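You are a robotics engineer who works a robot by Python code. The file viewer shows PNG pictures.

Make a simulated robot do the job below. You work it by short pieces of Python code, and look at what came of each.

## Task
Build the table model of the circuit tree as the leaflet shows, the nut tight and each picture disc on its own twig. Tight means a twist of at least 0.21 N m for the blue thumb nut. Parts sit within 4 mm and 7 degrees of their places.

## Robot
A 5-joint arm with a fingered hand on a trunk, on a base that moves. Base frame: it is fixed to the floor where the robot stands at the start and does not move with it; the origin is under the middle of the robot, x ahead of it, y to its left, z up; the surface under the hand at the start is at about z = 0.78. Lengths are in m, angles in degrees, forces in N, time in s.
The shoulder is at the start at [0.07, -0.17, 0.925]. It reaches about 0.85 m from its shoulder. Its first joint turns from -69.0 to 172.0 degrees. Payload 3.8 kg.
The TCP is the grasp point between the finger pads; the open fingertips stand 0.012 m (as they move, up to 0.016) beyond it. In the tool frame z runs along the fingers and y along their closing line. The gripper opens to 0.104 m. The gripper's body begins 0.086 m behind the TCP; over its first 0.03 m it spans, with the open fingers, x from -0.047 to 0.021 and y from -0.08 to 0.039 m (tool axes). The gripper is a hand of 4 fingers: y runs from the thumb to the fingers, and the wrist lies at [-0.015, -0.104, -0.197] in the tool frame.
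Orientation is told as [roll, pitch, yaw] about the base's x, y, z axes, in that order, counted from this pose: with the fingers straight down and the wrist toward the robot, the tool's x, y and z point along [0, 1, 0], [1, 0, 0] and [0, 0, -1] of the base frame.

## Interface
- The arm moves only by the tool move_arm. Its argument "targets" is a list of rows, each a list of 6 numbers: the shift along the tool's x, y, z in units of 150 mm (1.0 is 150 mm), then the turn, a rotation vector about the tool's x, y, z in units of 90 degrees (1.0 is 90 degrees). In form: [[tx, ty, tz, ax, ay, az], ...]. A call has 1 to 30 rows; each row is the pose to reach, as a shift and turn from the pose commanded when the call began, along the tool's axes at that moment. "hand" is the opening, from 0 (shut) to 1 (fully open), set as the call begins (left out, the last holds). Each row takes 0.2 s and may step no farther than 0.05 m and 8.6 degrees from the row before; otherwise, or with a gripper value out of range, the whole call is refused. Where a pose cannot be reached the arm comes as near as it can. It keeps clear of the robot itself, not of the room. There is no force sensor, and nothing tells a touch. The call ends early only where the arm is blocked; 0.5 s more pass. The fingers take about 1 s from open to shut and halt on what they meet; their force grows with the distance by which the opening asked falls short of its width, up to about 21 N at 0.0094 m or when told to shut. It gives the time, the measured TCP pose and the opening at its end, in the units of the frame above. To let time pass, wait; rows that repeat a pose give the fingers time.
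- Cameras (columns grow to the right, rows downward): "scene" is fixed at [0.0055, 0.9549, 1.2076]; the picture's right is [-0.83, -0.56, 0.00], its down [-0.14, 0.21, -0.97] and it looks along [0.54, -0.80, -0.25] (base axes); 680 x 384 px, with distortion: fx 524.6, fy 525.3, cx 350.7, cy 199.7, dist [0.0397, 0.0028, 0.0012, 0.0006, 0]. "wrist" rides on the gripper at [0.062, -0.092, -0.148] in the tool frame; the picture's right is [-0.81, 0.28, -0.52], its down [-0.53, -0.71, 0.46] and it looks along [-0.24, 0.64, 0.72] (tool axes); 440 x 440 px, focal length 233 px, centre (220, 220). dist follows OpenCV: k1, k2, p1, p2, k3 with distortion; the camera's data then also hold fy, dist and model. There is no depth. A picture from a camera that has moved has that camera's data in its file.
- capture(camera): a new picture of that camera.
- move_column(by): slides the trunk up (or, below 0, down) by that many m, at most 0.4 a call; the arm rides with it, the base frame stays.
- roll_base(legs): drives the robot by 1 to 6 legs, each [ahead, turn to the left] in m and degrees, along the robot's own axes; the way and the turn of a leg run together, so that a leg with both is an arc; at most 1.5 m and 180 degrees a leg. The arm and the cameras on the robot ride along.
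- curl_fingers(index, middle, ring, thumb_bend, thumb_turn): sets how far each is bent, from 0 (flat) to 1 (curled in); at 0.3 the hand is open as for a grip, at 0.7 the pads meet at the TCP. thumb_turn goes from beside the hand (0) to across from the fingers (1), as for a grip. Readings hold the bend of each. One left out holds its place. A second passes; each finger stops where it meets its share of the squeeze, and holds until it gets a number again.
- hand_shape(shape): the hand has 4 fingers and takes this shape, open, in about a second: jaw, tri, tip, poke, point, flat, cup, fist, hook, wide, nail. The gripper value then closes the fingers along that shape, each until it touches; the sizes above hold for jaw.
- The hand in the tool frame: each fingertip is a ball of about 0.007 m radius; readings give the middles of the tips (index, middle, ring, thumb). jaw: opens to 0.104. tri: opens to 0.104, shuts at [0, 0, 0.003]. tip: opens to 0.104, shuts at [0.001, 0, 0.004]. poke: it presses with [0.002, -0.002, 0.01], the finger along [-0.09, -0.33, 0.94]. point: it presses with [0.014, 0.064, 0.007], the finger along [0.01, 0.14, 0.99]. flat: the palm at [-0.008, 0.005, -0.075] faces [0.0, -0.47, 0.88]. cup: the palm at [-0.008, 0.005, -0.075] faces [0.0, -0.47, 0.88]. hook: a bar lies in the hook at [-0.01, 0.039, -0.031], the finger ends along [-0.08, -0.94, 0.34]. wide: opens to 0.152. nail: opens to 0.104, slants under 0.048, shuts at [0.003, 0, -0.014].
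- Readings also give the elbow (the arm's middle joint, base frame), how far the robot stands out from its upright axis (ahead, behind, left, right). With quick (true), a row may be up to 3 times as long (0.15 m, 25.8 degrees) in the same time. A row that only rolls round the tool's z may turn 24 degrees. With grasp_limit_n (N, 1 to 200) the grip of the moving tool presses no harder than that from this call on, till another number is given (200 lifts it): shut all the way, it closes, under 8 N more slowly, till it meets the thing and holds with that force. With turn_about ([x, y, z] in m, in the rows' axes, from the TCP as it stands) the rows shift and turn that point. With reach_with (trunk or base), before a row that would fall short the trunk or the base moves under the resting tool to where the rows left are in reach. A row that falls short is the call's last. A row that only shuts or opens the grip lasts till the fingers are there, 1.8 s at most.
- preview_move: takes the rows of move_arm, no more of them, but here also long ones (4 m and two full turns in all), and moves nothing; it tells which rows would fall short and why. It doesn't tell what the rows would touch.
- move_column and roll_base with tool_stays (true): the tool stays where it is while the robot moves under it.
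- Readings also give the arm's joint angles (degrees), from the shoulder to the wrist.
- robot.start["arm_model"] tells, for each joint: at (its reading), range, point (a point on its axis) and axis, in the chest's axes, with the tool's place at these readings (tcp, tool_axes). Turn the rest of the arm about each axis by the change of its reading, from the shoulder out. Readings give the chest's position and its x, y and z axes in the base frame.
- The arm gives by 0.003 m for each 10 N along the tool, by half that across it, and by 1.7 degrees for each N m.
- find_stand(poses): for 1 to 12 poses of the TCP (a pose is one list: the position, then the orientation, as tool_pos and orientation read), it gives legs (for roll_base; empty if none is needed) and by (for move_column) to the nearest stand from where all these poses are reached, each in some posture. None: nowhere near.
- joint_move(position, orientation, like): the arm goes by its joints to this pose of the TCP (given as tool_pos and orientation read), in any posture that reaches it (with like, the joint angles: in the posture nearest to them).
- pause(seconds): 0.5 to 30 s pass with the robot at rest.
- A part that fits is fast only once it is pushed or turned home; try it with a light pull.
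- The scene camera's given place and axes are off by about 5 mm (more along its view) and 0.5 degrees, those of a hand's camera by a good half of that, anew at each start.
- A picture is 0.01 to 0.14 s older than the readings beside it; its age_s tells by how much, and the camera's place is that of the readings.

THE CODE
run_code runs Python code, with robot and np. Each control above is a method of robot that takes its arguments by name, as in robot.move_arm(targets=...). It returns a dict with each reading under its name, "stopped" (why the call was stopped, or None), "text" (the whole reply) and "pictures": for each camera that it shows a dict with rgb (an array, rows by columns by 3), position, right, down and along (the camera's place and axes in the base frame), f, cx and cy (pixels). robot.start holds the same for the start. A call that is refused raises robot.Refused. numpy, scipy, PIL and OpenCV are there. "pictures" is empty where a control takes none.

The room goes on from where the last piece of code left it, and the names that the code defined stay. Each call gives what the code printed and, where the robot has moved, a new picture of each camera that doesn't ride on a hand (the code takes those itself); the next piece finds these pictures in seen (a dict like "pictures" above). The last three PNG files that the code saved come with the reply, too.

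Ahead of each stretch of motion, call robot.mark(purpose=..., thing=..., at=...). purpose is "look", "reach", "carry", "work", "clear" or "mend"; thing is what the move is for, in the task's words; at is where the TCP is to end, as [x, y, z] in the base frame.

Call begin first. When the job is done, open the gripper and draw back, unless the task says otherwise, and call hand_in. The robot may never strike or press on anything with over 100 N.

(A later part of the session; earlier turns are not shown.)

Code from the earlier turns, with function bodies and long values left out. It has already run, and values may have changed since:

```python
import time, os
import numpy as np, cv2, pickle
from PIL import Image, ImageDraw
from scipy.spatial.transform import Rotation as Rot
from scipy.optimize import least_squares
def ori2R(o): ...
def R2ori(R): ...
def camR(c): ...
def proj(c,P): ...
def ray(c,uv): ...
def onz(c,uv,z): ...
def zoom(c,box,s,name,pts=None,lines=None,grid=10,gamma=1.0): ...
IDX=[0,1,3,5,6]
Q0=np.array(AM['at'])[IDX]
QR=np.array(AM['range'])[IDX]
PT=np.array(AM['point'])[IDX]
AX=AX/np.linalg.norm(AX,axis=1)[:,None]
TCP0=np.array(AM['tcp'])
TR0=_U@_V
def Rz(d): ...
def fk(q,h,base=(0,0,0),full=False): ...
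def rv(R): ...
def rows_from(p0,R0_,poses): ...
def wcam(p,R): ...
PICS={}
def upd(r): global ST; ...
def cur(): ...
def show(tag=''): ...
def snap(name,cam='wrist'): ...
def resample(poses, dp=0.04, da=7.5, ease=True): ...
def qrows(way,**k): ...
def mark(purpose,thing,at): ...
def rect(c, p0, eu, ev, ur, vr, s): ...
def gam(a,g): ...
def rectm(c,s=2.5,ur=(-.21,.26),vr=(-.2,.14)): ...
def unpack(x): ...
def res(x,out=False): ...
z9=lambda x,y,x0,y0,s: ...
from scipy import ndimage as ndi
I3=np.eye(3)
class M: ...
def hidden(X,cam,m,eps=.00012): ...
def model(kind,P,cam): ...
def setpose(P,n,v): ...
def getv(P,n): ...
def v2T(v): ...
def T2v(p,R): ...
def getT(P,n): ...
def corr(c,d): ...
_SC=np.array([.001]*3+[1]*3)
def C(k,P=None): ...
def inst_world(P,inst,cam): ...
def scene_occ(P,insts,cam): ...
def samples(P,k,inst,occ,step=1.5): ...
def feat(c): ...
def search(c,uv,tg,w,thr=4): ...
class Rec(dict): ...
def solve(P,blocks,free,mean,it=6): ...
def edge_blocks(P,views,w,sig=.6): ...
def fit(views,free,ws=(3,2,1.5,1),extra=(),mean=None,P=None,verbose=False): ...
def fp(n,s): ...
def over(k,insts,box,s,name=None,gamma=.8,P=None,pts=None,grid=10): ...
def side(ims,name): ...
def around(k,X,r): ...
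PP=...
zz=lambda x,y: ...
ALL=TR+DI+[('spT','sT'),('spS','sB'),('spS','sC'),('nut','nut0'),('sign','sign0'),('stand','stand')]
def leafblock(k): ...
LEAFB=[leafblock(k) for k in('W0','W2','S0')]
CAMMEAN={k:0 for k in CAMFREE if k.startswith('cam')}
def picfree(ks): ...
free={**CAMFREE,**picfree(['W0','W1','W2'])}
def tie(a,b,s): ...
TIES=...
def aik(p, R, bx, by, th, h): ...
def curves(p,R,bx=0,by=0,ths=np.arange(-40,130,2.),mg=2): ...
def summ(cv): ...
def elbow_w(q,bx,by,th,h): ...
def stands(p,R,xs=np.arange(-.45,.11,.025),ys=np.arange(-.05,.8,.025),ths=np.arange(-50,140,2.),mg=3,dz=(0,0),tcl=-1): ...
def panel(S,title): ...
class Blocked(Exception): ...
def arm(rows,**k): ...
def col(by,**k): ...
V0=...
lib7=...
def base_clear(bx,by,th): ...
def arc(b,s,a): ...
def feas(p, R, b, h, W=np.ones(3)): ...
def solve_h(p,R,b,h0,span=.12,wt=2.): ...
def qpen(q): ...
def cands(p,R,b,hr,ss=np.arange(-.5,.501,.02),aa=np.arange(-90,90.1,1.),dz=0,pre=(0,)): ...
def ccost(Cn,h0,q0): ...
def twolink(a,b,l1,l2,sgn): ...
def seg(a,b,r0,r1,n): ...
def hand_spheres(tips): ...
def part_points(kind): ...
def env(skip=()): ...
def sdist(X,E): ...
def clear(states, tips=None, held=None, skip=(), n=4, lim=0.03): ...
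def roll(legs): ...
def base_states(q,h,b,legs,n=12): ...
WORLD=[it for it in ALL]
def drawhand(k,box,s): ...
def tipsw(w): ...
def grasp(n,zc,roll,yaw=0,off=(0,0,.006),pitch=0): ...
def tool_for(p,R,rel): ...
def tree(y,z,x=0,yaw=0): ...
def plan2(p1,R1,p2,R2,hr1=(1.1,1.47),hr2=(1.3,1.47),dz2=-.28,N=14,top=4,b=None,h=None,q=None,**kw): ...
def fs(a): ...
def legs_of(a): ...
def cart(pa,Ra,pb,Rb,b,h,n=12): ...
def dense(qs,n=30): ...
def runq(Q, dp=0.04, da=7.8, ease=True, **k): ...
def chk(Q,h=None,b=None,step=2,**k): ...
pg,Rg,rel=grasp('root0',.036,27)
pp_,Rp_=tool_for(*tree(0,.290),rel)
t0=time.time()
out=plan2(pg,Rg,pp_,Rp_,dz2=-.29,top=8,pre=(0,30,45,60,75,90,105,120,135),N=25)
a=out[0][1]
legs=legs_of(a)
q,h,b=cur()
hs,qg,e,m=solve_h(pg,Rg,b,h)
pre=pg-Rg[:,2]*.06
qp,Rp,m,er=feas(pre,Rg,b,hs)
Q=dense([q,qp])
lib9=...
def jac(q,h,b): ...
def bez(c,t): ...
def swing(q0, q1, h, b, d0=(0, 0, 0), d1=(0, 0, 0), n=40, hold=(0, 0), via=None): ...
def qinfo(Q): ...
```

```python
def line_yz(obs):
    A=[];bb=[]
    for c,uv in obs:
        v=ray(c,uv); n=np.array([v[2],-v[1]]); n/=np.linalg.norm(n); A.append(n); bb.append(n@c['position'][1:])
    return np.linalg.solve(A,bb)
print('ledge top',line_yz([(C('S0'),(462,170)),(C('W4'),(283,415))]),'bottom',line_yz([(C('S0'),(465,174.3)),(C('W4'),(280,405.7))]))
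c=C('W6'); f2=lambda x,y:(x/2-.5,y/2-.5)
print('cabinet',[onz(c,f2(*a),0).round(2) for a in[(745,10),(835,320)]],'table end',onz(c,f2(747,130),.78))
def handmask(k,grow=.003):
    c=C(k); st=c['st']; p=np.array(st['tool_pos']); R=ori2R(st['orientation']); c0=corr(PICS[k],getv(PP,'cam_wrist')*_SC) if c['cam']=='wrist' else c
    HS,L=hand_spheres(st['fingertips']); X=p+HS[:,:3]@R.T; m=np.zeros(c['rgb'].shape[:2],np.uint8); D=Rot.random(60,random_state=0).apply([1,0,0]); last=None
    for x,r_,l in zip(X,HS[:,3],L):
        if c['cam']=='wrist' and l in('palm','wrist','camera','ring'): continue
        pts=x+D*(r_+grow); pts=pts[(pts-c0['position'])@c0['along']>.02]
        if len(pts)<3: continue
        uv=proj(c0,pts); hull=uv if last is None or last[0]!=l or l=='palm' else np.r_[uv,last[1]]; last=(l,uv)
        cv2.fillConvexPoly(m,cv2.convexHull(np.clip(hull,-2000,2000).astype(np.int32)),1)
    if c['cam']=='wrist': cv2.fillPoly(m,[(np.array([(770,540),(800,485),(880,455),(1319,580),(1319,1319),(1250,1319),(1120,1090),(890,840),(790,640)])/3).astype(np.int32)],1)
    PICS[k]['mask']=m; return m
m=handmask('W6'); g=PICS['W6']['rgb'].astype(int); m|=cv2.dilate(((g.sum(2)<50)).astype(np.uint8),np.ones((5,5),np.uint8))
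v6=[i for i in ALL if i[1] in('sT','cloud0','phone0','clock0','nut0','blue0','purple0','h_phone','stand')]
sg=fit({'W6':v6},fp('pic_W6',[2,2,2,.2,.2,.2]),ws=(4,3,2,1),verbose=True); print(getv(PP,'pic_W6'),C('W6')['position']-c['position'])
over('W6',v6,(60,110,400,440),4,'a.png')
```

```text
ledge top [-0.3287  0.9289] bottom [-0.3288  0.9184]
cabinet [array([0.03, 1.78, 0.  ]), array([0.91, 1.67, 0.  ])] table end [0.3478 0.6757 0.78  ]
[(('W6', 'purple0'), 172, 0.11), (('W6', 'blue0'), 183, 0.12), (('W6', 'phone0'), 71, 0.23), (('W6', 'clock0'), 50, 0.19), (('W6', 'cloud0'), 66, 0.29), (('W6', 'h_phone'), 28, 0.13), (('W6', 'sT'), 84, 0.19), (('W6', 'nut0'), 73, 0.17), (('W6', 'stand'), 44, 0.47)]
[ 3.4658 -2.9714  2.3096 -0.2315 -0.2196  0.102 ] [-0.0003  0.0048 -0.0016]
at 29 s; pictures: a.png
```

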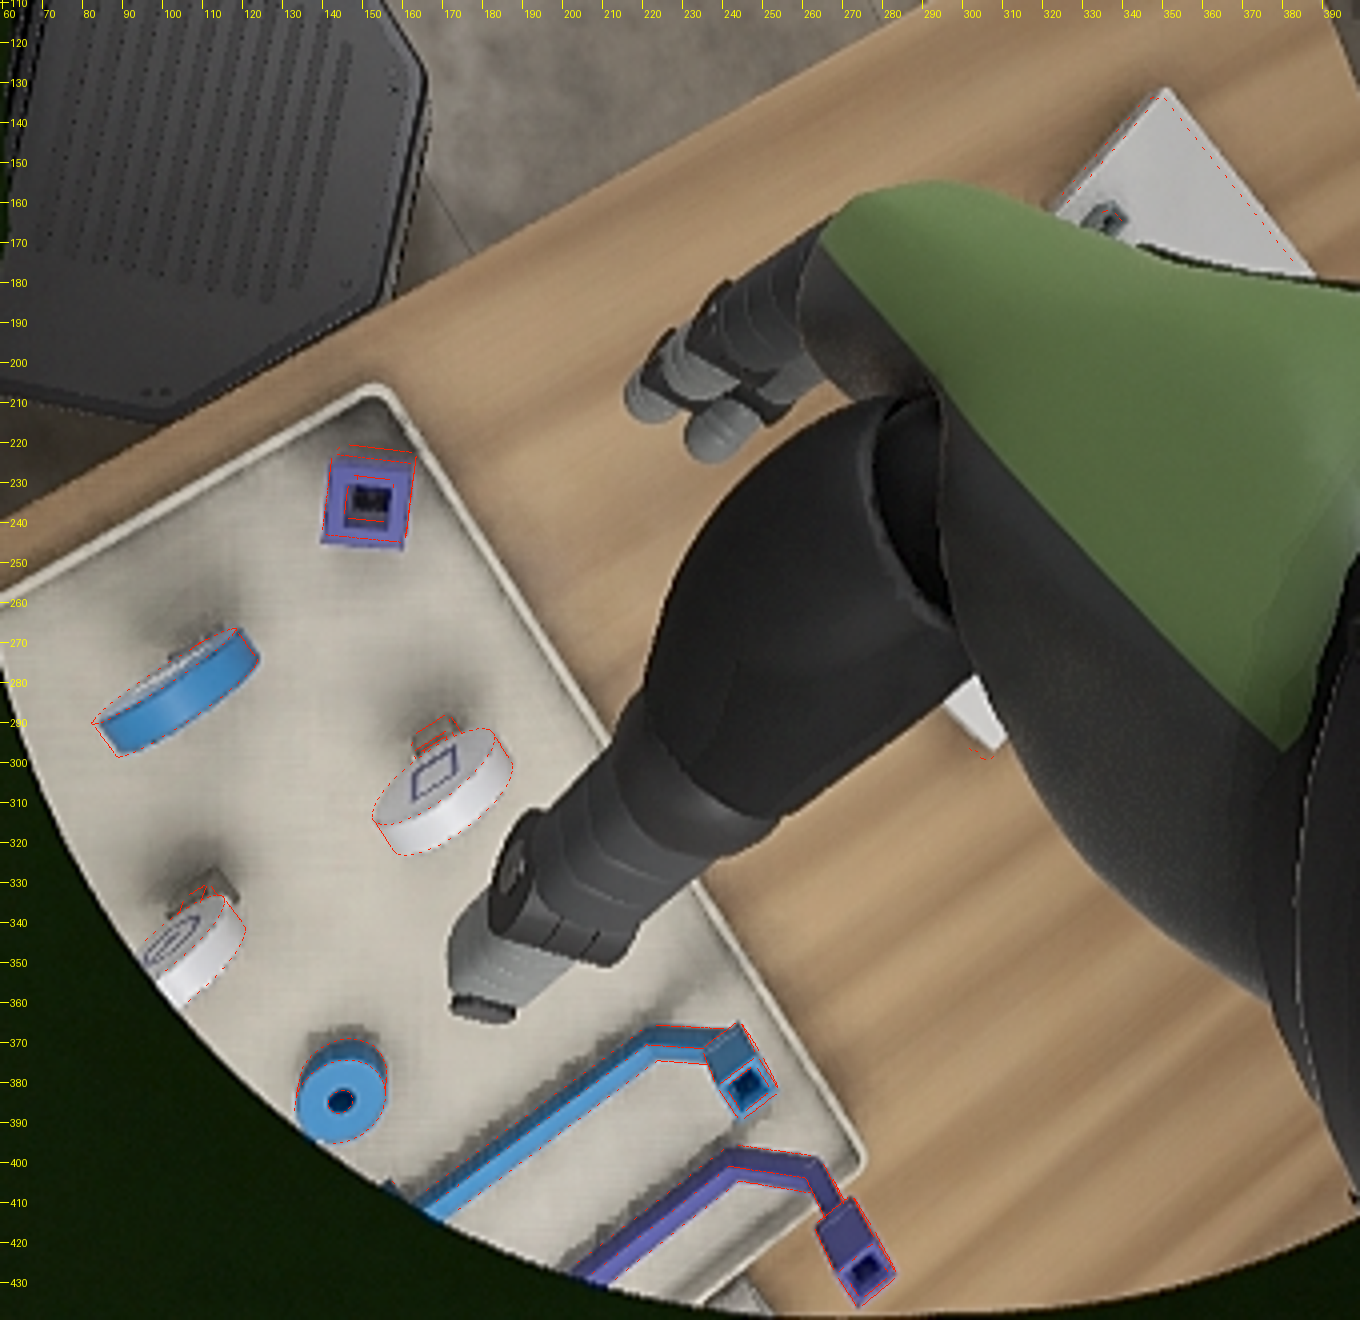

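```python
lib10 = r'''
def odo(sid,P=None):
    P=P or PP; n='odo%d'%sid; R=Rz(P.get(n+'.rz',0.)); c=np.r_[SC[sid],0]; return R,c+np.array([P.get(n+'.x',0.),P.get(n+'.y',0.),0])/1000-R@c
def C(k,P=None):
    P=P or PP; c=PICS[k]
    o=corr(c,getv(P,'cam_'+c['cam'])*_SC)
    if c['cam']=='wrist':
        o=corr(o,getv(P,'pic_'+k)*_SC)
        if c.get('sid',0):
            R,t=odo(c['sid'],P); o['position']=R@o['position']+t
            for a in('right','down','along'): o[a]=R@o[a]
    return o
def toolT(k,P=None):
    # the tool's pose that goes with wrist picture k, after all corrections
    P=P or PP; c=C(k,P); m=corr(wcam(np.zeros(3),I3),getv(P,'cam_wrist')*_SC); R=camR(c).T@camR(m); return c['position']-R@m['position'],R
def cur():
    q=np.array(ST['joint angles'])[IDX]; b=np.array(ST['robot x, y, heading']); R,t=odo(SID); p=R@np.r_[b[:2],0]+t
    return q,ST['chest position'][2],np.array([p[0],p[1],b[2]+PP.get('odo%d.rz'%SID,0.)])
def pose():
    R,t=odo(SID); return R@np.array(ST['tool_pos'])+t,R@ori2R(ST['orientation'])
def roll(legs,**k):
    global SID
    r=upd(robot.roll_base(legs=[[float(a),float(b)] for a,b in legs],**k)); show('roll'); R,t=odo(SID); c=np.array(ST['robot x, y, heading'][:2]); d=(R@np.r_[c,0]+t)[:2]-c
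    rz=PP.get('odo%d.rz'%SID,0.); SID+=1; SC[SID]=c; PP['odo%d.x'%SID],PP['odo%d.y'%SID],PP['odo%d.rz'%SID]=float(d[0]*1000),float(d[1]*1000),rz
    if r['stopped']: raise Blocked(r['stopped'])
    return r
def snap(name,cam='wrist'):
    r=robot.capture(camera=cam); c=dict(r['pictures'][cam]); c['st']=dict(ST); c['cam']=cam; c['sid']=SID
    PICS[name]=c; pickle.dump(c,open('pic_%s.pkl'%name,'wb')); handmask(name); return c
def handmask(k,grow=.003):
    c=PICS[k]; st=c['st']; p=np.array(st['tool_pos']); R=ori2R(st['orientation']); c0=corr(c,getv(PP,'cam_'+c['cam'])*_SC)
    if c['cam']=='scene': Ro,t=odo(c.get('sid',0)); p,R=Ro@p+t,Ro@R
    HS,L=hand_spheres(st['fingertips']); X=p+HS[:,:3]@R.T; m=np.zeros(c['rgb'].shape[:2],np.uint8); D=Rot.random(60,random_state=0).apply([1,0,0]); last=None
    for x,r_,l in zip(X,HS[:,3],L):
        if c['cam']=='wrist' and l in('palm','wrist','camera','ring'): continue
        pts=x+D*(r_+grow); pts=pts[(pts-c0['position'])@c0['along']>.02]
        if len(pts)<3: continue
        uv=proj(c0,pts); hull=uv if last is None or last[0]!=l or l=='palm' else np.r_[uv,last[1]]; last=(l,uv)
        cv2.fillConvexPoly(m,cv2.convexHull(np.clip(hull,-2000,2000).astype(np.int32)),1)
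    if c['cam']=='wrist': cv2.fillPoly(m,[(np.array([(770,540),(800,485),(880,455),(1319,580),(1319,1319),(1250,1319),(1120,1090),(890,840),(790,640)])/3).astype(np.int32)],1)
    c['mask']=m; return m
def odofree(s,v=(6,6,.6)): return {'odo%d.x'%s:v[0],'odo%d.y'%s:v[1],'odo%d.rz'%s:v[2]}
def odov(s=None): s=SID if s is None else s; return np.array([PP.get('odo%d.%s'%(s,a),0.) for a in('x','y','rz')]).round(2)
'''
open('lib10.py','w').write(lib10); exec(lib10)
SID=1; SC={0:np.zeros(2),1:np.array(ST['robot x, y, heading'][:2])}; PICS['W6']['sid']=1; PICS['S6']['sid']=1
lib7=lib7.replace("np.array([.25,-.355,.925]),I3,np.array([.345,.037,.02])","np.array([.25,-.36,.926]),I3,np.array([.345,.033,.011])").replace("np.array([.63,.3,.76]),I3,np.array([.305,.69,.02])","np.array([.63,.145,.76]),I3,np.array([.305,.535,.02])"); exec(lib7); exec(lib10)
setpose(PP,'pic_W6',[0]*6); PP['odo1.y']=4.
free.update(picfree(['W6'])); free.update(odofree(1)); V0['W6']=v6
ZM=lambda fr:{**CAMMEAN,**{k:0 for k in fr if k.startswith('pic')}}
PP['sT.rz']=-35
sg=fit(V0,free,ws=(3,2,1.5,1,1),extra=LEAFB+TIES,mean={**ZM(free),'odo1.x':0,'odo1.y':0})
print(odov(),[round(sg[k],2) for k in odofree(1)])
for n in ['root0','sT','stand','cam_wrist','cam_scene']+['pic_W%d'%i for i in(0,1,2,3,4,6)]: print(n,getv(PP,n).round(2))
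print({k:round(PP[k],1) for k in('spT.h','post.h','post.a','plate.b','plate.a','stud.h')})
side([over('W6',v6,(130,210,180,260),10),over('W6',v6,(310,120,400,190),7)],'a.png')
```

```text
[-1.35  2.76 -0.06] [np.float64(0.83), np.float64(1.1), np.float64(0.08)]
root0 [ 556.84 -188.82  783.76    0.      0.     -2.23]
sT [389.96 231.99 783.76   0.     0.   -38.93]
stand [516.66 472.04 791.15   0.     0.    15.2 ]
cam_wrist [ 3.34  0.53  2.84  0.03 -0.02  0.14]
cam_scene [ 3.82 -0.11 -2.12 -0.46  0.14  0.2 ]
pic_W0 [-0.16 -0.62 -0.34  0.03 -0.02  0.02]
pic_W1 [-0.33  0.76  0.54 -0.05 -0.04 -0.  ]
pic_W2 [ 0.83  0.27  0.17 -0.02  0.03 -0.04]
pic_W3 [-0.4  -0.21 -0.06  0.05  0.03  0.02]
pic_W4 [ 0.25 -0.14 -0.13 -0.02 -0.01  0.01]
pic_W6 [ 0.01 -0.02 -0.01  0.01  0.    0.  ]
{'spT.h': 40.2, 'post.h': 246.0, 'post.a': 6.0, 'plate.b': 120.4, 'plate.a': 65.5, 'stud.h': 32.9}
at 29 s; pictures: a.png
```

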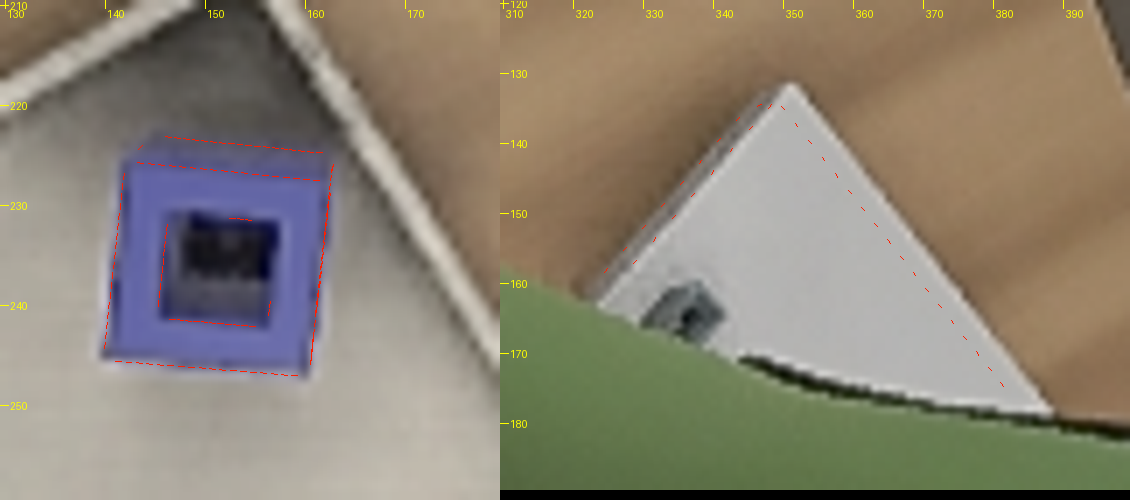

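```python
PP['spT.h']=41
pg,Rg,rel=grasp('root0',.036,26)
q,h,b=cur(); hs,qg,e,m=solve_h(pg,Rg,b,h); print(hs,qg,e,m)
pre=pg+[0,0,.05]
qp,Rp,m,er=feas(pre,Rg,b,hs); print(qp,m,er)
Q=swing(q,qp,hs,b,d0=(0,0,0.03),d1=(-.02,.05,.09),hold=(0,.08)); print(qinfo(Q),chk(Q,hs,tips=tipsw(.05),lim=.06,n=6))
print(np.array(Q)[::5].round())
print(chk(cart(pre,Rp,pg,Rg,b,hs),hs,tips=tipsw(.044),lim=.06,n=8))
```

```text
1.4138000000000002 [-36.0027  47.4178  32.7666  40.8634  97.9314] -0.04506348148859122 14.766563210455097
[-47.004   55.5853  41.9057  43.7962 108.3286] 18.995964281730345 8.785160281062875
margin [-13.0, 23.0, 11.0, 4.0, 63.0] jump 43.2 [('middle-root0', 25.3, '20/20'), ('index-root0', 32.2, '20/20'), ('thumb-root0', 36.7, '20/20'), ('wrist-ledge', 37.0, '20/20'), ('arm-shelf', 39.5, '18/20'), ('palm-ledge', 40.7, '20/20')]
[[  -1.    0.  112. -111.  -67.]
 [  -7.    4.  120. -105.  -49.]
 [ -22.   16.  130.  -85.  -24.]
 [ -41.   39.  133.  -63.    4.]
 [ -53.   62.  129.  -59.   33.]
 [ -63.   75.  122.  -61.   60.]
 [ -70.   81.  112.  -58.   84.]
 [ -77.   85.   98.  -40.  102.]]
[('middle-green0', 7.4, '6/6'), ('middle-root0', 9.7, '3/6'), ('index-root0', 9.7, '4/6'), ('thumb-root0', 9.9, '6/6'), ('index-green0', 13.3, '6/6'), ('ring-root0', 16.9, '6/6'), ('wrist-ledge', 20.9, '6/6'), ('middle-tray', 23.1, '6/6')]
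at 29 s; pictures: none, as the robot has not moved
```

```python
lib11 = r'''
_KX=np.array([[[0,-a[2],a[1]],[a[2],0,-a[0]],[-a[1],a[0],0]] for a in AX])
def fkv(Q,h,b):
    Q=np.asarray(Q); n=len(Q); R=np.tile(Rz(b[2]),(n,1,1)); t=np.tile([b[0],b[1],h],(n,1)).astype(float); pts=[]
    for i in range(5):
        pts.append(R@PT[i]+t); a=np.radians(Q[:,i]-Q0[i])[:,None,None]; Ri=I3+np.sin(a)*_KX[i]+(1-np.cos(a))*(_KX[i]@_KX[i])
        t=t+np.einsum('nij,nj->ni',R,PT[i]-Ri@PT[i]); R=R@Ri
    return R@TCP0+t,R@TR0,np.stack(pts,1)
def route(q0,q1,h,b,tips=None,held=None,skip=(),want=.035,init=None,n=24,keepR=0.,ramp=(.3,.3)):
    q0=np.array(q0,float); q1=np.array(q1,float); HS,L=hand_spheres(ST['fingertips'] if tips is None else tips)
    keep=[i for i,l in enumerate(L) if l in('wrist','camera')]+[0,4,7,10,11,15,18,21,26,33,36,39,42,45,46,48,51,58,60,63]; HS=HS[keep]
    if held is not None:
        X=part_points(held[0]); sel=[int(np.argmin(X[:,2]))]
        for _ in range(13): sel.append(int(np.argmax(np.min(np.linalg.norm(X[:,None]-X[sel][None],axis=2),1))))
        HS=np.r_[HS,np.c_[X[sel]@held[2].T+held[1],np.full(14,.002)]]
    E=env(skip); Cc=np.array([e[2] for e in E]); Rr=np.array([e[3] for e in E]); Hh=np.array([e[4] if e[1]=='b' else [e[4][0],e[4][0],e[4][1]] for e in E]); big=np.linalg.norm(Hh,axis=1)
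    Rf=Rr.transpose(1,0,2).reshape(3,-1); Cf=np.einsum('ei,eij->ej',Cc,Rr).ravel()
    t=np.linspace(0,1,n+1)[:,None]; Bm=np.c_[(1-t)**4,4*t*(1-t)**3,6*t**2*(1-t)**2,4*t**3*(1-t),t**4]
    def dist(Q):
        p,R,pts=fkv(Q,h,b); X=p[:,None]+np.einsum('nij,kj->nki',R,HS[:,:3]); A=np.stack([pts[:,2],(pts[:,2]+pts[:,3])/2,(pts[:,2]*3+pts[:,3])/4,(pts[:,2]+pts[:,3]*3)/4],1)
        X=np.concatenate([X,A],1); d=np.abs(X.reshape(-1,3)@Rf-Cf).reshape(-1,len(E),3)-Hh; dm=np.maximum(np.maximum(d[...,0],d[...,1]),d[...,2]); np.maximum(d,0,out=d)
        D=(np.sqrt(np.einsum('abc,abc->ab',d,d))+np.minimum(dm,0)).min(1).reshape(len(Q),-1)-np.r_[HS[:,3],.055,.048,.052,.044]
        return p,R,D
    pe,Re,De=dist(np.array([q0,q1])); req=np.minimum(want,np.minimum(De[0]+t/ramp[0]*want,De[1]+(1-t)/ramp[1]*want))
    lin=np.array([q0+(q1-q0)*u for u in(.25,.5,.75)]); Qe=np.array([q0,q1]); mreq=np.minimum(np.array([5,5,20,5,5]),np.minimum(Qe-QR[:,0],QR[:,1]-Qe).min(0))
    up0=Re[0].T@[0,0,1.]
    def f(x):
        Q=Bm@np.r_[[q0],lin+x.reshape(3,5),[q1]]; p,R,D=dist(Q); mg=np.minimum(Q-QR[:,0],QR[:,1]-Q)
        r=[np.diff(Q,axis=0).ravel()/8,np.diff(p,axis=0).ravel()/.04,np.maximum(0,req-D).ravel()/.004,np.maximum(0,mreq-mg).ravel()]
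        if keepR: r.append(((R@up0)[:,:2]).ravel()*keepR)
        return np.concatenate(r)
    best=None
    for x0 in ([np.zeros(15)] if init is None else init):
        s=least_squares(f,x0,x_scale=10,diff_step=None,max_nfev=25,ftol=1e-3)
        if best is None or s.cost<best.cost: best=s
    t=np.linspace(0,1,61)[1:,None]; Bm=np.c_[(1-t)**4,4*t*(1-t)**3,6*t**2*(1-t)**2,4*t**3*(1-t),t**4]
    return list(Bm@np.r_[[q0],lin+best.x.reshape(3,5),[q1]])
'''
open('lib11.py','w').write(lib11); exec(lib11)
h1=hs+.06
t0=time.time(); Q=route(q,qg,h1,b,tips=tipsw(.06)); print(time.time()-t0,qinfo(Q),chk(Q,h1,tips=tipsw(.05),lim=.08,n=6))
print(np.c_[np.array(Q),fkv(Q,h1,b)[0]*1000][::6].round())
print(len(resample([fk(x,h1,b) for x in [q]+Q],.04,7.8)))
```

```text
3.1108052730560303 margin [16.0, 24.0, 31.0, 6.0, 74.0] jump 3.7 [('index-gray0', 32.8, '14/30'), ('thumb-gray0', 33.2, '12/30'), ('middle-green0', 37.3, '24/30'), ('index-phone0', 37.5, '6/30'), ('middle-blue0', 37.6, '21/30'), ('middle-root0', 37.6, '30/30')]
[[  -1.    1.  110. -109.  -67.  431.  266.  979.]
 [  -8.    8.  109.  -92.  -51.  460.  224.  942.]
 [ -16.   16.  107.  -75.  -35.  493.  175.  913.]
 [ -23.   25.  103.  -57.  -20.  522.  124.  893.]
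 [ -31.   33.   98.  -38.   -4.  540.   76.  881.]
 [ -38.   41.   92.  -19.   11.  544.   30.  875.]
 [ -44.   48.   85.   -1.   27.  538.  -16.  876.]
 [ -49.   52.   75.   15.   44.  531.  -64.  882.]
 [ -49.   54.   63.   28.   61.  532. -113.  892.]
 [ -45.   52.   48.   37.   80.  545. -162.  897.]]
21
at 29 s; pictures: none, as the robot has not moved
```

```python
Q=route(q,qg,h1,b,tips=tipsw(.06),want=.05); print(qinfo(Q),chk(Q,h1,tips=tipsw(.05),lim=.08,n=3))
col(h1-cur()[1])
runq(Q,hand=.43); print(ST['fingertips'])
snap('W7'); snap('S7','scene')
v=[i for i in ALL if i[1] in('root0','green0','purple0','blue0','sA','gray0','book0','chart0')]
sg=fit({'W7':v},{**odofree(1,(2,2,.1)),**picfree(['W7'])},ws=(4,3,2,1),verbose=True); print(odov(),getv(PP,'pic_W7'))
over('W7',v,(0,60,330,440),3,'a.png')
```

```text
margin [14.0, 24.0, 31.0, 6.0, 74.0] jump 4.4 [('middle-root0', 37.6, '30/30'), ('thumb-root0', 41.9, '30/30'), ('index-root0', 44.4, '30/30')]
col t 30.5 p [0.4269, 0.2698, 0.9852] o [1.2, 37.4, 116.0] w 0.1018 q [  -0.2    0.2  110.5 -111.3  -69.8] h 1.4743 base [0.045, 0.1636, 45.5] stop None
arm t 35.6 p [0.554, -0.1919, 0.8828] o [26.0, 0.1, -2.2] w 0.0441 q [-36.   47.2  32.8  40.8  97.7] h 1.4743 base [0.045, 0.1636, 45.5] stop None
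[[0.0099, 0.0294, 0.004], [-0.0097, 0.0293, 0.0042], [-0.0246, -0.0072, -0.0554], [-0.0005, -0.0307, 0.0027]]
[(('W7', 'root0'), 111, 0.25), (('W7', 'purple0'), 294, 0.13), (('W7', 'blue0'), 326, 0.19), (('W7', 'green0'), 328, 0.17), (('W7', 'gray0'), 206, 0.27), (('W7', 'sA'), 143, 0.28), (('W7', 'chart0'), 47, 0.54), (('W7', 'book0'), 101, 0.37)]
[ 0.44  1.62 -0.15] [ 0.127  -0.2539 -0.1592 -0.1406  0.1355 -0.101 ]
at 36 s; pictures: scene, a.png
```

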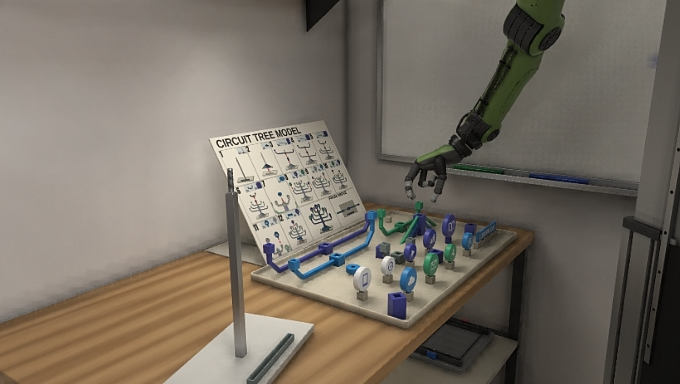

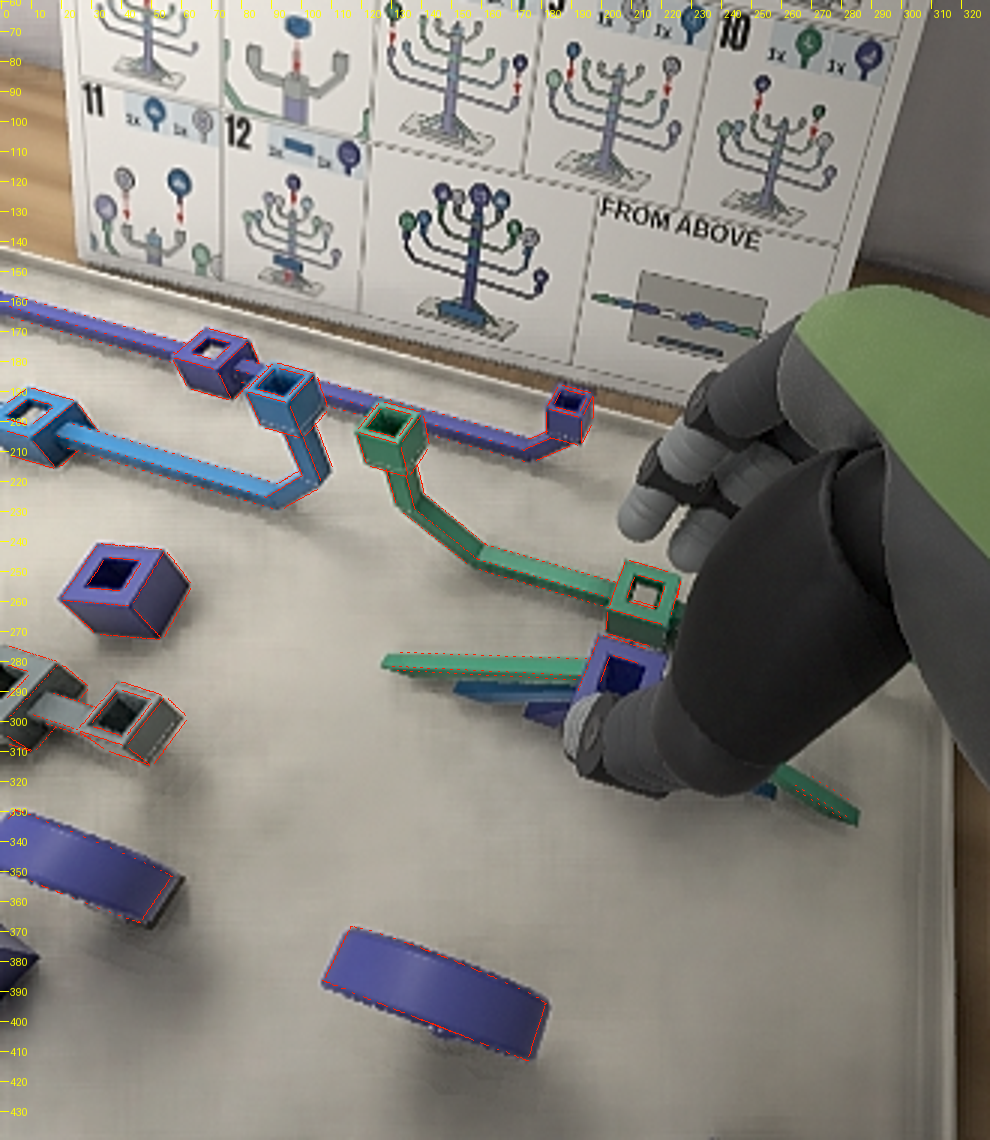

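```python
def tipsw(w):
    y=w/2+.0073; return [[.0099,y,.004],[-.0097,y,.004],[-.025,-.007,-.055],[-.0005,-y-.0014,.003]]
V0['W7']=v; free.update(picfree(['W7']))
sg=fit(V0,free,ws=(1.5,1,1),extra=LEAFB+TIES,mean={**ZM(free),'odo1.x':0,'odo1.y':0,'odo1.rz':0})
print(odov(),[round(float(sg[k]),2) for k in odofree(1)])
for n in ['root0','stand','cam_wrist','cam_scene']+['pic_W%d'%i for i in(0,1,2,3,4,6,7)]: print(n,getv(PP,n).round(2))
print([(b_.name[1],round(float(np.median(np.abs(b_(PP)))*b_.sig),2)) for b_ in edge_blocks(PP,{'W7':v},1)])
pg,Rg,rel=grasp('root0',.036,26,off=(0,0,.004)); pt,Rt=toolT('W7'); print(pt,R2ori(Rt),pg+[0,0,.06],R2ori(Rg),pose()[0],fk(*cur())[0])
c=corr(wcam(np.zeros(3),I3),getv(PP,'cam_wrist')*_SC); im=zoom(PICS['W7'],(180,200,260,330),8,None,gamma=.7); d=ImageDraw.Draw(im)
for t in np.array(ST['fingertips'])[[0,1,3]]:
    u=(proj(c,t)[0]-[180,200]+.5)*8; r_=.007/((t-c['position'])@c['along'])*233*8; d.ellipse([u[0]-r_,u[1]-r_,u[0]+r_,u[1]+r_],outline=(255,0,0))
side([im,drawhand('S7',(395,140,475,240),8)],'a.png')
```

```text
[ 0.21 -0.22 -0.04] [0.49, 0.69, 0.05]
root0 [ 557.42 -188.94  783.83    0.      0.     -2.16]
stand [517.04 471.92 791.73   0.     0.    15.1 ]
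cam_wrist [3.68 0.49 3.65 0.01 0.01 0.16]
cam_scene [ 3.44 -1.37 -1.36 -0.51  0.14  0.18]
pic_W0 [-0.24 -0.81 -0.57  0.04 -0.03  0.02]
pic_W1 [-0.43  0.54  0.31 -0.03 -0.05  0.  ]
pic_W2 [ 0.49  0.57  0.04 -0.03  0.02 -0.05]
pic_W3 [-0.49  0.04 -0.42  0.05  0.03  0.  ]
pic_W4 [ 0.42 -0.13 -0.06 -0.02  0.01  0.03]
pic_W6 [ 0.1  -0.39  0.58  0.02  0.03  0.05]
pic_W7 [ 0.38  0.2   0.36 -0.03 -0.01 -0.04]
[('root0', 0.11), ('purple0', 0.09), ('blue0', 0.09), ('green0', 0.11), ('gray0', 0.14), ('sA', 0.11), ('chart0', 0.23), ('book0', 0.15)]
[ 0.5542 -0.1906  0.8833] [25.9674  0.1554 -2.1997] [ 0.5574 -0.1907  0.8834] [26.      0.     -2.1598] [ 0.554  -0.1925  0.8828] [ 0.557  -0.193   0.8842]
at 36 s; pictures: a.png
```

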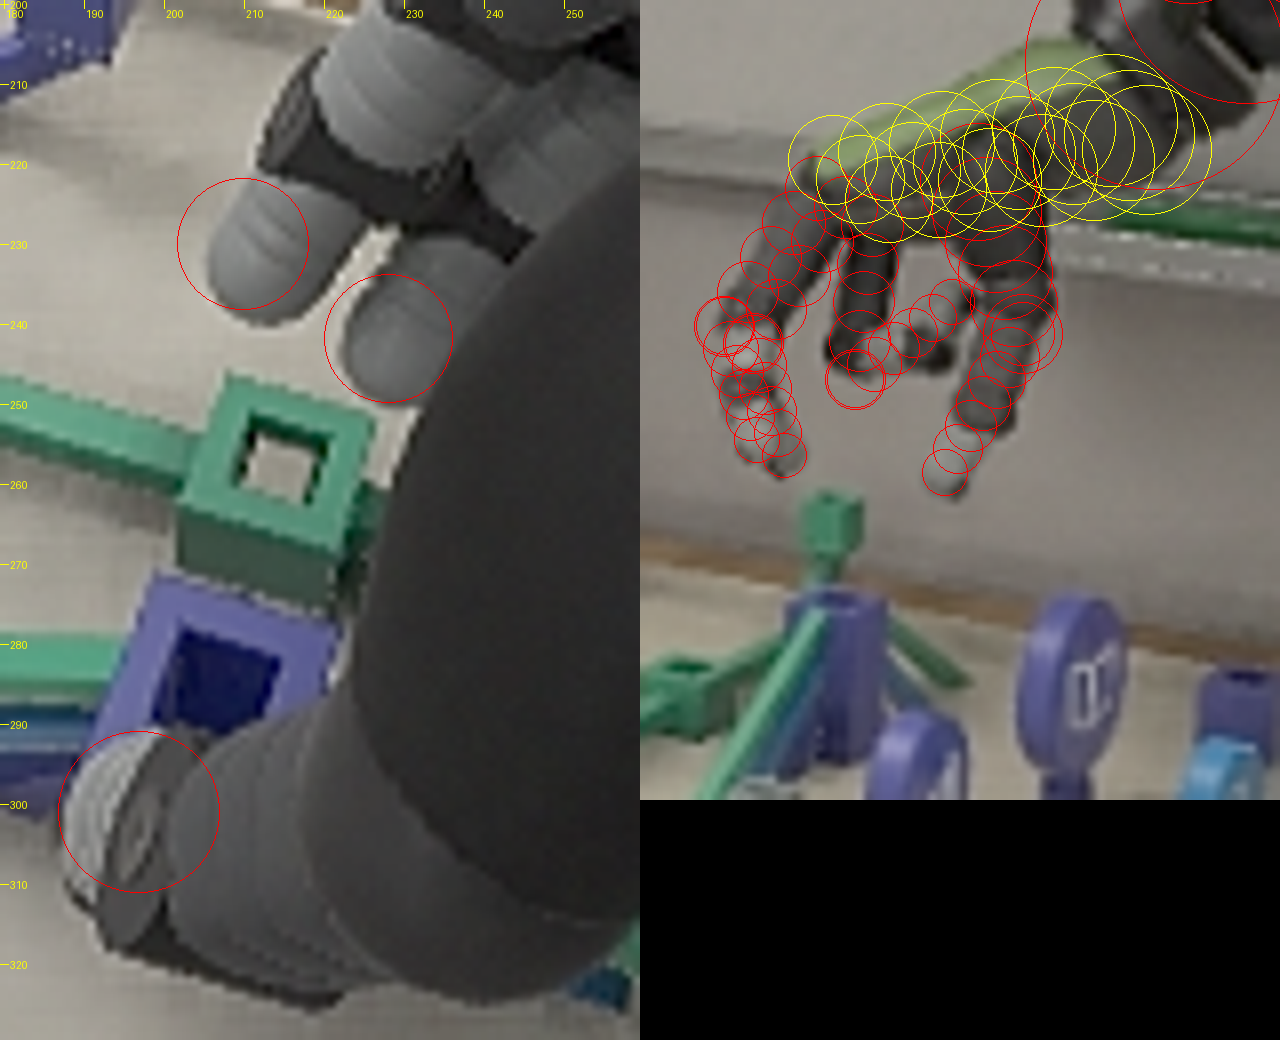

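```python
def line(dp,dR=I3,n=None,step=.012,**k):
    # straight move of the TCP by dp (base frame), turning by dR (base frame)
    p,R=pose(); n=n or max(1,int(np.ceil(np.linalg.norm(dp)/step)),int(np.ceil(np.degrees(np.linalg.norm(rv(dR)))/5)))
    rows=rows_from(p,R,[(p+np.array(dp)*t,Rot.from_rotvec(rv(dR)*t).as_matrix()@R) for t in np.linspace(0,1,n+1)[1:]])
    if k.pop('test',False): return robot.preview_move(targets=rows)['text'].split('\n')[0]
    return arm(rows,**k)
def grip(v,**k):
    r=arm([[0]*6],hand=v,**k); print('   tips',np.array(ST['fingertips'])[[0,1,3]].tolist()); return r
for dz in(-.015,-.03,-.045,-.06): print(dz,line([0,0,dz],test=True))
d=pg-pt; print(d)
col(-.045)
line(d+[0,0,.045],step=.008); print(pose()[0]-pg,R2ori(pose()[1]))
snap('W8'); snap('S8','scene')
side([over('W8',v,(150,200,290,340),6),over('S8',v,(385,170,465,260),9)],'a.png')
```

```text
-0.015 would fall short: row 1, 2 (row 1: the arm is stretched; short by 0.005 m and 0.0 degrees; no clear posture reaches the last pose from here; with reach_with the robot looks for a place from which the rows are in reach)
-0.03 would fall short: row 1, 2, 3 (row 1: the arm is stretched; short by 0.008 m and 0.0 degrees; no clear posture reaches the last pose from here; with reach_with the robot looks for a place from which the rows are in reach)
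-0.045 would fall short: row 1, 2, 3, 4 (row 1: the arm is stretched; short by 0.009 m and 0.0 degrees; no clear posture reaches the last pose from here; with reach_with the robot looks for a place from which the rows are in reach)
-0.06 would fall short: row 1, 2, 3, 4, 5 (row 1: the arm is stretched; short by 0.01 m and 0.0 degrees; no clear posture reaches the last pose from here; with reach_with the robot looks for a place from which the rows are in reach)
[ 0.0032 -0.0001 -0.0599]
col t 36.7 p [0.5544, -0.1917, 0.8397] o [26.0, 0.2, -2.2] w 0.0441 q [-36.1  47.2  32.8  40.8  97.8] h 1.4291 base [0.045, 0.1636, 45.5] stop None
arm t 37.2 p [0.5547, -0.1915, 0.8373] o [26.0, 0.1, -2.4] w 0.0441 q [-35.8  47.1  32.5  40.8  97.6] h 1.4291 base [0.045, 0.1636, 45.5] stop None
    out of reach, approached as far as the arm can: row 1 (row 1: the arm is stretched; short by 0.007 m and 0.0 degrees)
[-0.0027 -0.0014  0.0139] [26.      0.1    -2.4389]
at 37 s; pictures: scene, a.png
```

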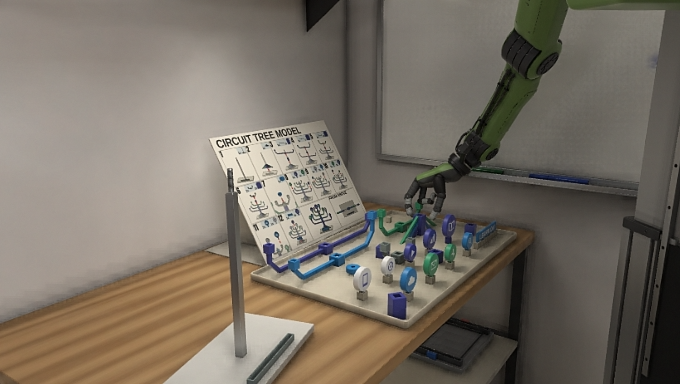

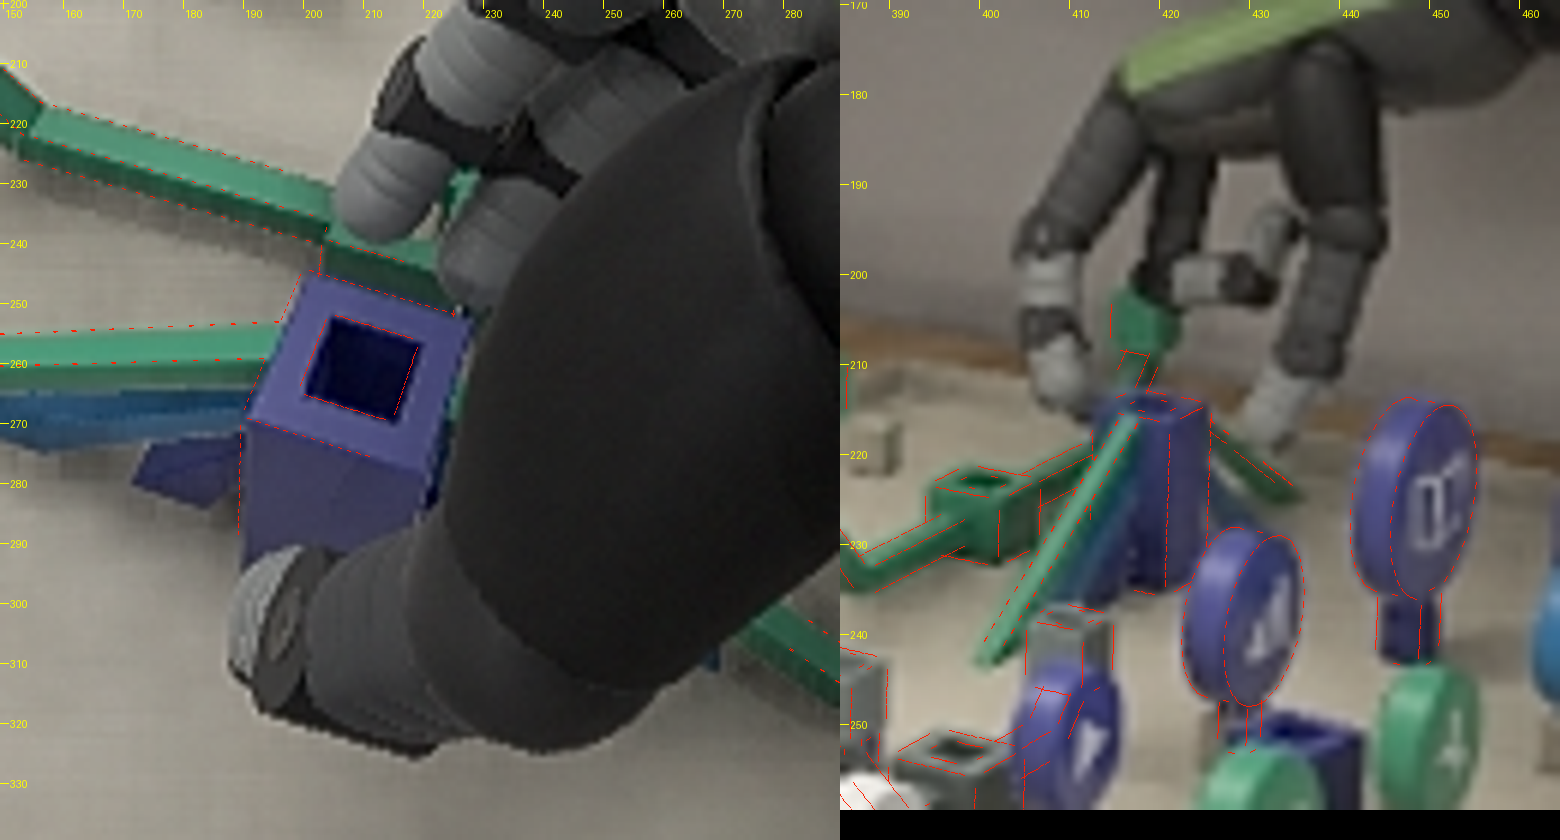

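```python
col(-.0135)
grip(0)
mark('carry','root piece',tool_for(*tree(0,0),rel)[0])
col(1.478-cur()[1])
snap('W9'); snap('S9','scene')
def holdfit(kind,n,kw,ks,rel,others=(),sig=(3,3,3,3,3,3),ws=(4,3,2,1,1),cam=True):
    p,R=toolT(kw); setpose(PP,n,T2v(p+R@rel[0],R@rel[1]))
    views={kw:[(kind,n)]+list(others)}
    if ks: views[ks]=[(kind,n)]+[o+(1,) for o in others]
    fr=fp(n,sig); mean={}
    if others and cam: fr.update(picfree([kw])); mean={k:0 for k in picfree([kw])}
    sg=fit(views,fr,ws=ws,mean=mean); p,R=toolT(kw); a,A=getT(PP,n); r2=(R.T@(a-p),R.T@A)
    print(n,getv(PP,n).round(2),'sd',[round(float(sg[k]),2) for k in fp(n,sig)],'in hand',(r2[0]*1000).round(1),'change',((r2[0]-rel[0])*1000).round(1),np.degrees(rv(rel[1].T@r2[1])).round(1))
    return r2
WORLD=[i for i in WORLD if i[1]!='root0']
rel1=holdfit('root','held','W9','S9',rel,[i for i in v if i[1]!='root0'])
side([over('W9',[('root','held')],(110,200,300,350),5),over('S9',[('root','held')],(385,160,465,250),8)],'a.png')
```

```text
col t 37.9 p [0.5549, -0.1918, 0.8235] o [26.0, 0.1, -2.2] w 0.0441 q [-36.   47.2  32.6  40.9  97.8] h 1.4146 base [0.045, 0.1636, 45.5] stop None
arm t 39.8 p [0.5546, -0.1916, 0.824] o [26.0, 0.1, -2.2] w 0.0179 q [-36.   47.1  32.7  40.9  97.7] h 1.4151 base [0.045, 0.1636, 45.5] stop None
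   tips [[0.0084, 0.016, 0.0042], [-0.0094, 0.0154, 0.0042], [0.001, -0.0164, 0.0027]]
col t 41.1 p [0.555, -0.1909, 0.8865] o [26.0, 0.1, -2.2] w 0.0178 q [-35.9  47.1  32.7  40.8  97.7] h 1.4771 base [0.045, 0.1636, 45.5] stop None
held [ 552.65 -188.5   846.72   -0.73    1.22   -2.87] sd [0.31, 0.24, 0.48, 0.31, 0.18, 0.26] in hand [-15.9  -1.4  35.7] change [-0.1 -1.4 -0.7] [-0.7  1.1 -0.6]
at 41 s; pictures: scene, a.png
```

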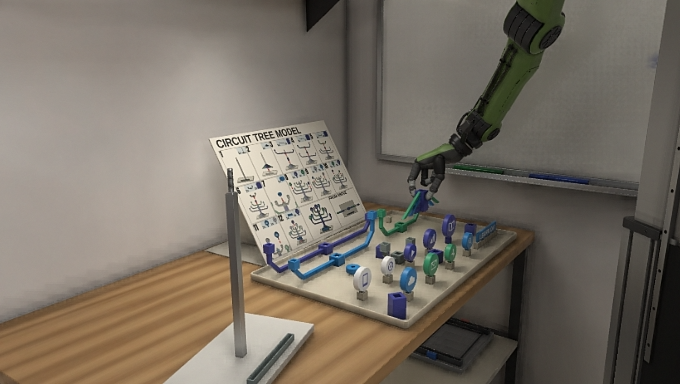

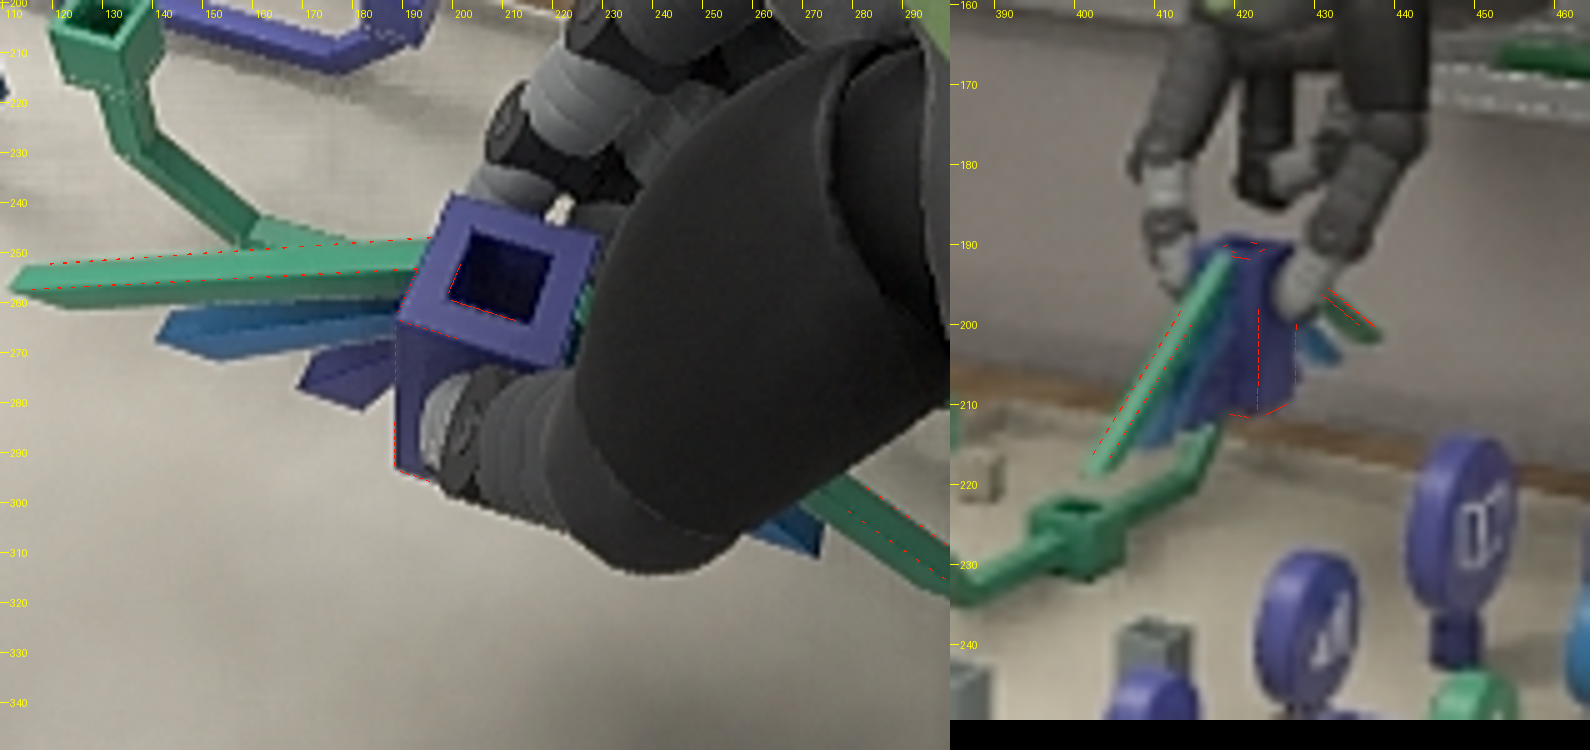

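```python
lib12 = r'''
def handmask(k,grow=.003):
    c=PICS[k]; st=c['st']; p=np.array(st['tool_pos']); R=ori2R(st['orientation']); c0=corr(c,getv(PP,'cam_'+c['cam'])*_SC)
    HS,L=hand_spheres(st['fingertips']); X=p+HS[:,:3]@R.T; m=np.zeros(c['rgb'].shape[:2],np.uint8); D=Rot.random(60,random_state=0).apply([1,0,0]); last=None
    c['sph']=np.c_[X,HS[:,3]+np.array([.0005 if l in('index','middle') else .002 for l in L])][[c['cam']=='scene' or l in('index','middle','ring') for l in L]]
    if c['cam']=='wrist':
        for x,r_,l in zip(X,HS[:,3],L):
            if l!='thumb': continue
            pts=x+D*(r_+grow*(r_/.01)); uv=proj(c0,pts); hull=uv if last is None else np.r_[uv,last]; last=uv
            cv2.fillConvexPoly(m,cv2.convexHull(np.clip(hull,-2000,2000).astype(np.int32)),1)
        cv2.fillPoly(m,[(np.array([(770,540),(800,485),(880,455),(1319,580),(1319,1319),(1250,1319),(1120,1090),(890,840),(790,640)])/3).astype(np.int32)],1)
        rgb=c['rgb'].astype(int); dark=((rgb.max(2)<62)&(rgb.max(2)-rgb.min(2)<12)).astype(np.uint8); lab,_=ndi.label(cv2.morphologyEx(dark,cv2.MORPH_OPEN,np.ones((5,5),np.uint8)))
        if lab[255,262]: m|=cv2.dilate((lab==lab[255,262]).astype(np.uint8),np.ones((5,5),np.uint8))&cv2.dilate(m,np.ones((25,25),np.uint8))
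    else:
        q=np.array(st['joint angles'])[IDX]; _,_,pts=fk(q,st['chest position'][2],st['robot x, y, heading'],True)
        c['sph']=np.r_[c['sph'],seg(pts[1],pts[2],.06,.055,12)+seg(pts[2],pts[3],.055,.04,12)]
    c['mask']=m; return m
_samples0=samples
def samples(P,k,inst,occ,step=1.5):
    ii,tt,uv,tg=_samples0(P,k,inst,occ,step); S=PICS[k].get('sph')
    if S is None or not len(ii): return ii,tt,uv,tg
    c=C(k,P); m,p,R=inst_world(P,inst,c['position']); Sg=np.array(m.segs)[ii]@R.T+p; X=Sg[:,0]+(Sg[:,1]-Sg[:,0])*tt[:,None]
    D=X-c['position']; Ln=np.linalg.norm(D,axis=1); D/=Ln[:,None]; o=S[:,:3]-c['position']; t=D@o.T; d2=(o*o).sum(1)-t*t
    ok=~((d2<S[:,3]**2)&(t<Ln[:,None])&(t>0)).any(1); return ii[ok],tt[ok],uv[ok],tg[ok]
def plan1(p,R,hr,dz=0,top=4,href=None,**kw):
    q0,h0,b0=cur(); Cn=cands(p,R,b0,hr,dz=dz,**kw)
    if not len(Cn): print('no stand'); return Cn
    c=ccost(Cn,href or h0,q0); Cn=Cn[np.argsort(c)]; c=np.sort(c); sel=[]
    for i in range(len(Cn)):
        if all(np.hypot(*(Cn[i,3:5]-Cn[j,3:5]))>.03 or abs(Cn[i,5]-Cn[j,5])>6 for j in sel): sel.append(i); print(round(c[i],1),fs(Cn[i]))
        if len(sel)>=top: break
    return Cn[sel]
def aim(p,R,W=np.ones(3),useh=False,span=.05):
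    # joints (and trunk) that take the true TCP to p, R; the model's present error is carried along
    q,h,b=cur(); pf,Rf=fk(q,h,b); pt,Rt=pose(); p2=p+(pf-pt); R2=Rf@Rt.T@R
    if useh: h=solve_h(p2,R2,b,h,span)[0]
    qq,R1,m,er=feas(p2,R2,b,h,W); return qq+(q-aik(pf,Rf,*b,h if not useh else cur()[1])[0]),h,m,er
'''
open('lib12.py','w').write(lib12); exec(lib12)
for k in('odo1.x','odo1.y','odo1.rz'): PP[k]=0.; free.pop(k,None)
handmask('W9'); handmask('S9')
rel1=holdfit('root','held','W9','S9',rel1,[i for i in v if i[1]!='root0'],ws=(1.5,1,1))
pp_,Rp_=tool_for(*tree(0,.32),rel1)
cn=plan1(pp_,Rp_,(1.44,1.48),dz=-.32,ss=np.arange(-.4,.3,.005),aa=np.arange(-30,30,.5))
a=cn[0]; q,h,b=cur(); held=('root',)+rel1
qp,_,m,er=feas(pp_,Rp_,a[3:6],h); print(qp,m,er)
Q=route(q,qp,h,b,held=held,want=.05,keepR=1); print(qinfo(Q),chk(Q,held=held,lim=.06,n=5),clear(base_states(qp,h,b,legs_of(a)),held=held,lim=.06))
print(np.c_[np.array(Q),fkv(Q,h,b)[0]*1000][::8].round())
```

```text
held [ 552.6  -188.52  846.84   -0.86    1.2    -2.94] sd [0.26, 0.23, 0.39, 0.3, 0.17, 0.26] in hand [-15.9  -1.5  35.6] change [ 0.  -0.1 -0.1] [-0.1 -0.  -0.1]
4.1 leg 0/-0.23/2 at (-0.11 -0.00 48) h1.48 q[50, 1, 54, -58, 40]
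[ 49.6098   0.8055  53.9692 -58.06    40.1649] 23.805469869285396 0.14199969349540523
margin [26.0, 24.0, 33.0, 57.0, 75.0] jump 2.9 [('arm-shelf', 22.4, '30/30'), ('wrist-shelf', 22.4, '30/30'), ('held-green0', 37.2, '0/30'), ('camera-shelf', 39.2, '30/30'), ('held-blue0', 46.0, '1/30')] [('arm-shelf', 22.4, '0/11'), ('wrist-shelf', 22.4, '0/11'), ('camera-shelf', 39.2, '0/11'), ('held-stand', 41.3, '10/11')]
[[ -37.   49.   35.   44.   97.  565. -181.  903.]
 [ -38.   56.   49.   48.   90.  608.  -78.  959.]
 [ -28.   52.   59.   32.   84.  662.   27.  956.]
 [ -13.   42.   66.    9.   77.  714.  138.  954.]
 [   2.   30.   70.  -12.   70.  741.  260.  967.]
 [  15.   19.   69.  -27.   62.  741.  381. 1000.]
 [  28.   11.   66.  -38.   53.  728.  489. 1046.]
 [  42.    3.   58.  -51.   43.  708.  583. 1113.]]
at 41 s; pictures: none, as the robot has not moved
```

```python
runq(Q); roll(legs_of(a))
snap('W10'); snap('S10','scene')
rel2=holdfit('root','held','W10','S10',rel1,[('stand','stand',1)],cam=False)
side([over('W10',[('root','held'),('stand','stand')],(60,170,340,440),4),over('S10',[('root','held'),('stand','stand')],(185,95,285,215),8)],'a.png')
```

```text
arm t 47.2 p [0.6889, 0.6172, 1.1481] o [27.0, -0.9, 13.8] w 0.0178 q [ 49.7   0.7  53.1 -57.4  40.2] h 1.4777 base [0.045, 0.1636, 45.5] stop None
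roll t 49.4 p [0.52, 0.4683, 1.1512] o [27.1, -0.9, 15.4] w 0.0178 q [ 49.7   0.7  53.2 -57.5  40.2] h 1.4793 base [-0.115, -0.0016, 47.2] stop None
held [ 516.6   474.35 1112.72    2.03    0.31   16.42] sd [0.19, 0.12, 0.19, 0.19, 0.18, 0.17] in hand [-14.2  -2.9  34.5] change [ 1.7 -1.5 -1.1] [1.8 0.3 1.8]
at 49 s; pictures: scene, a.png
```

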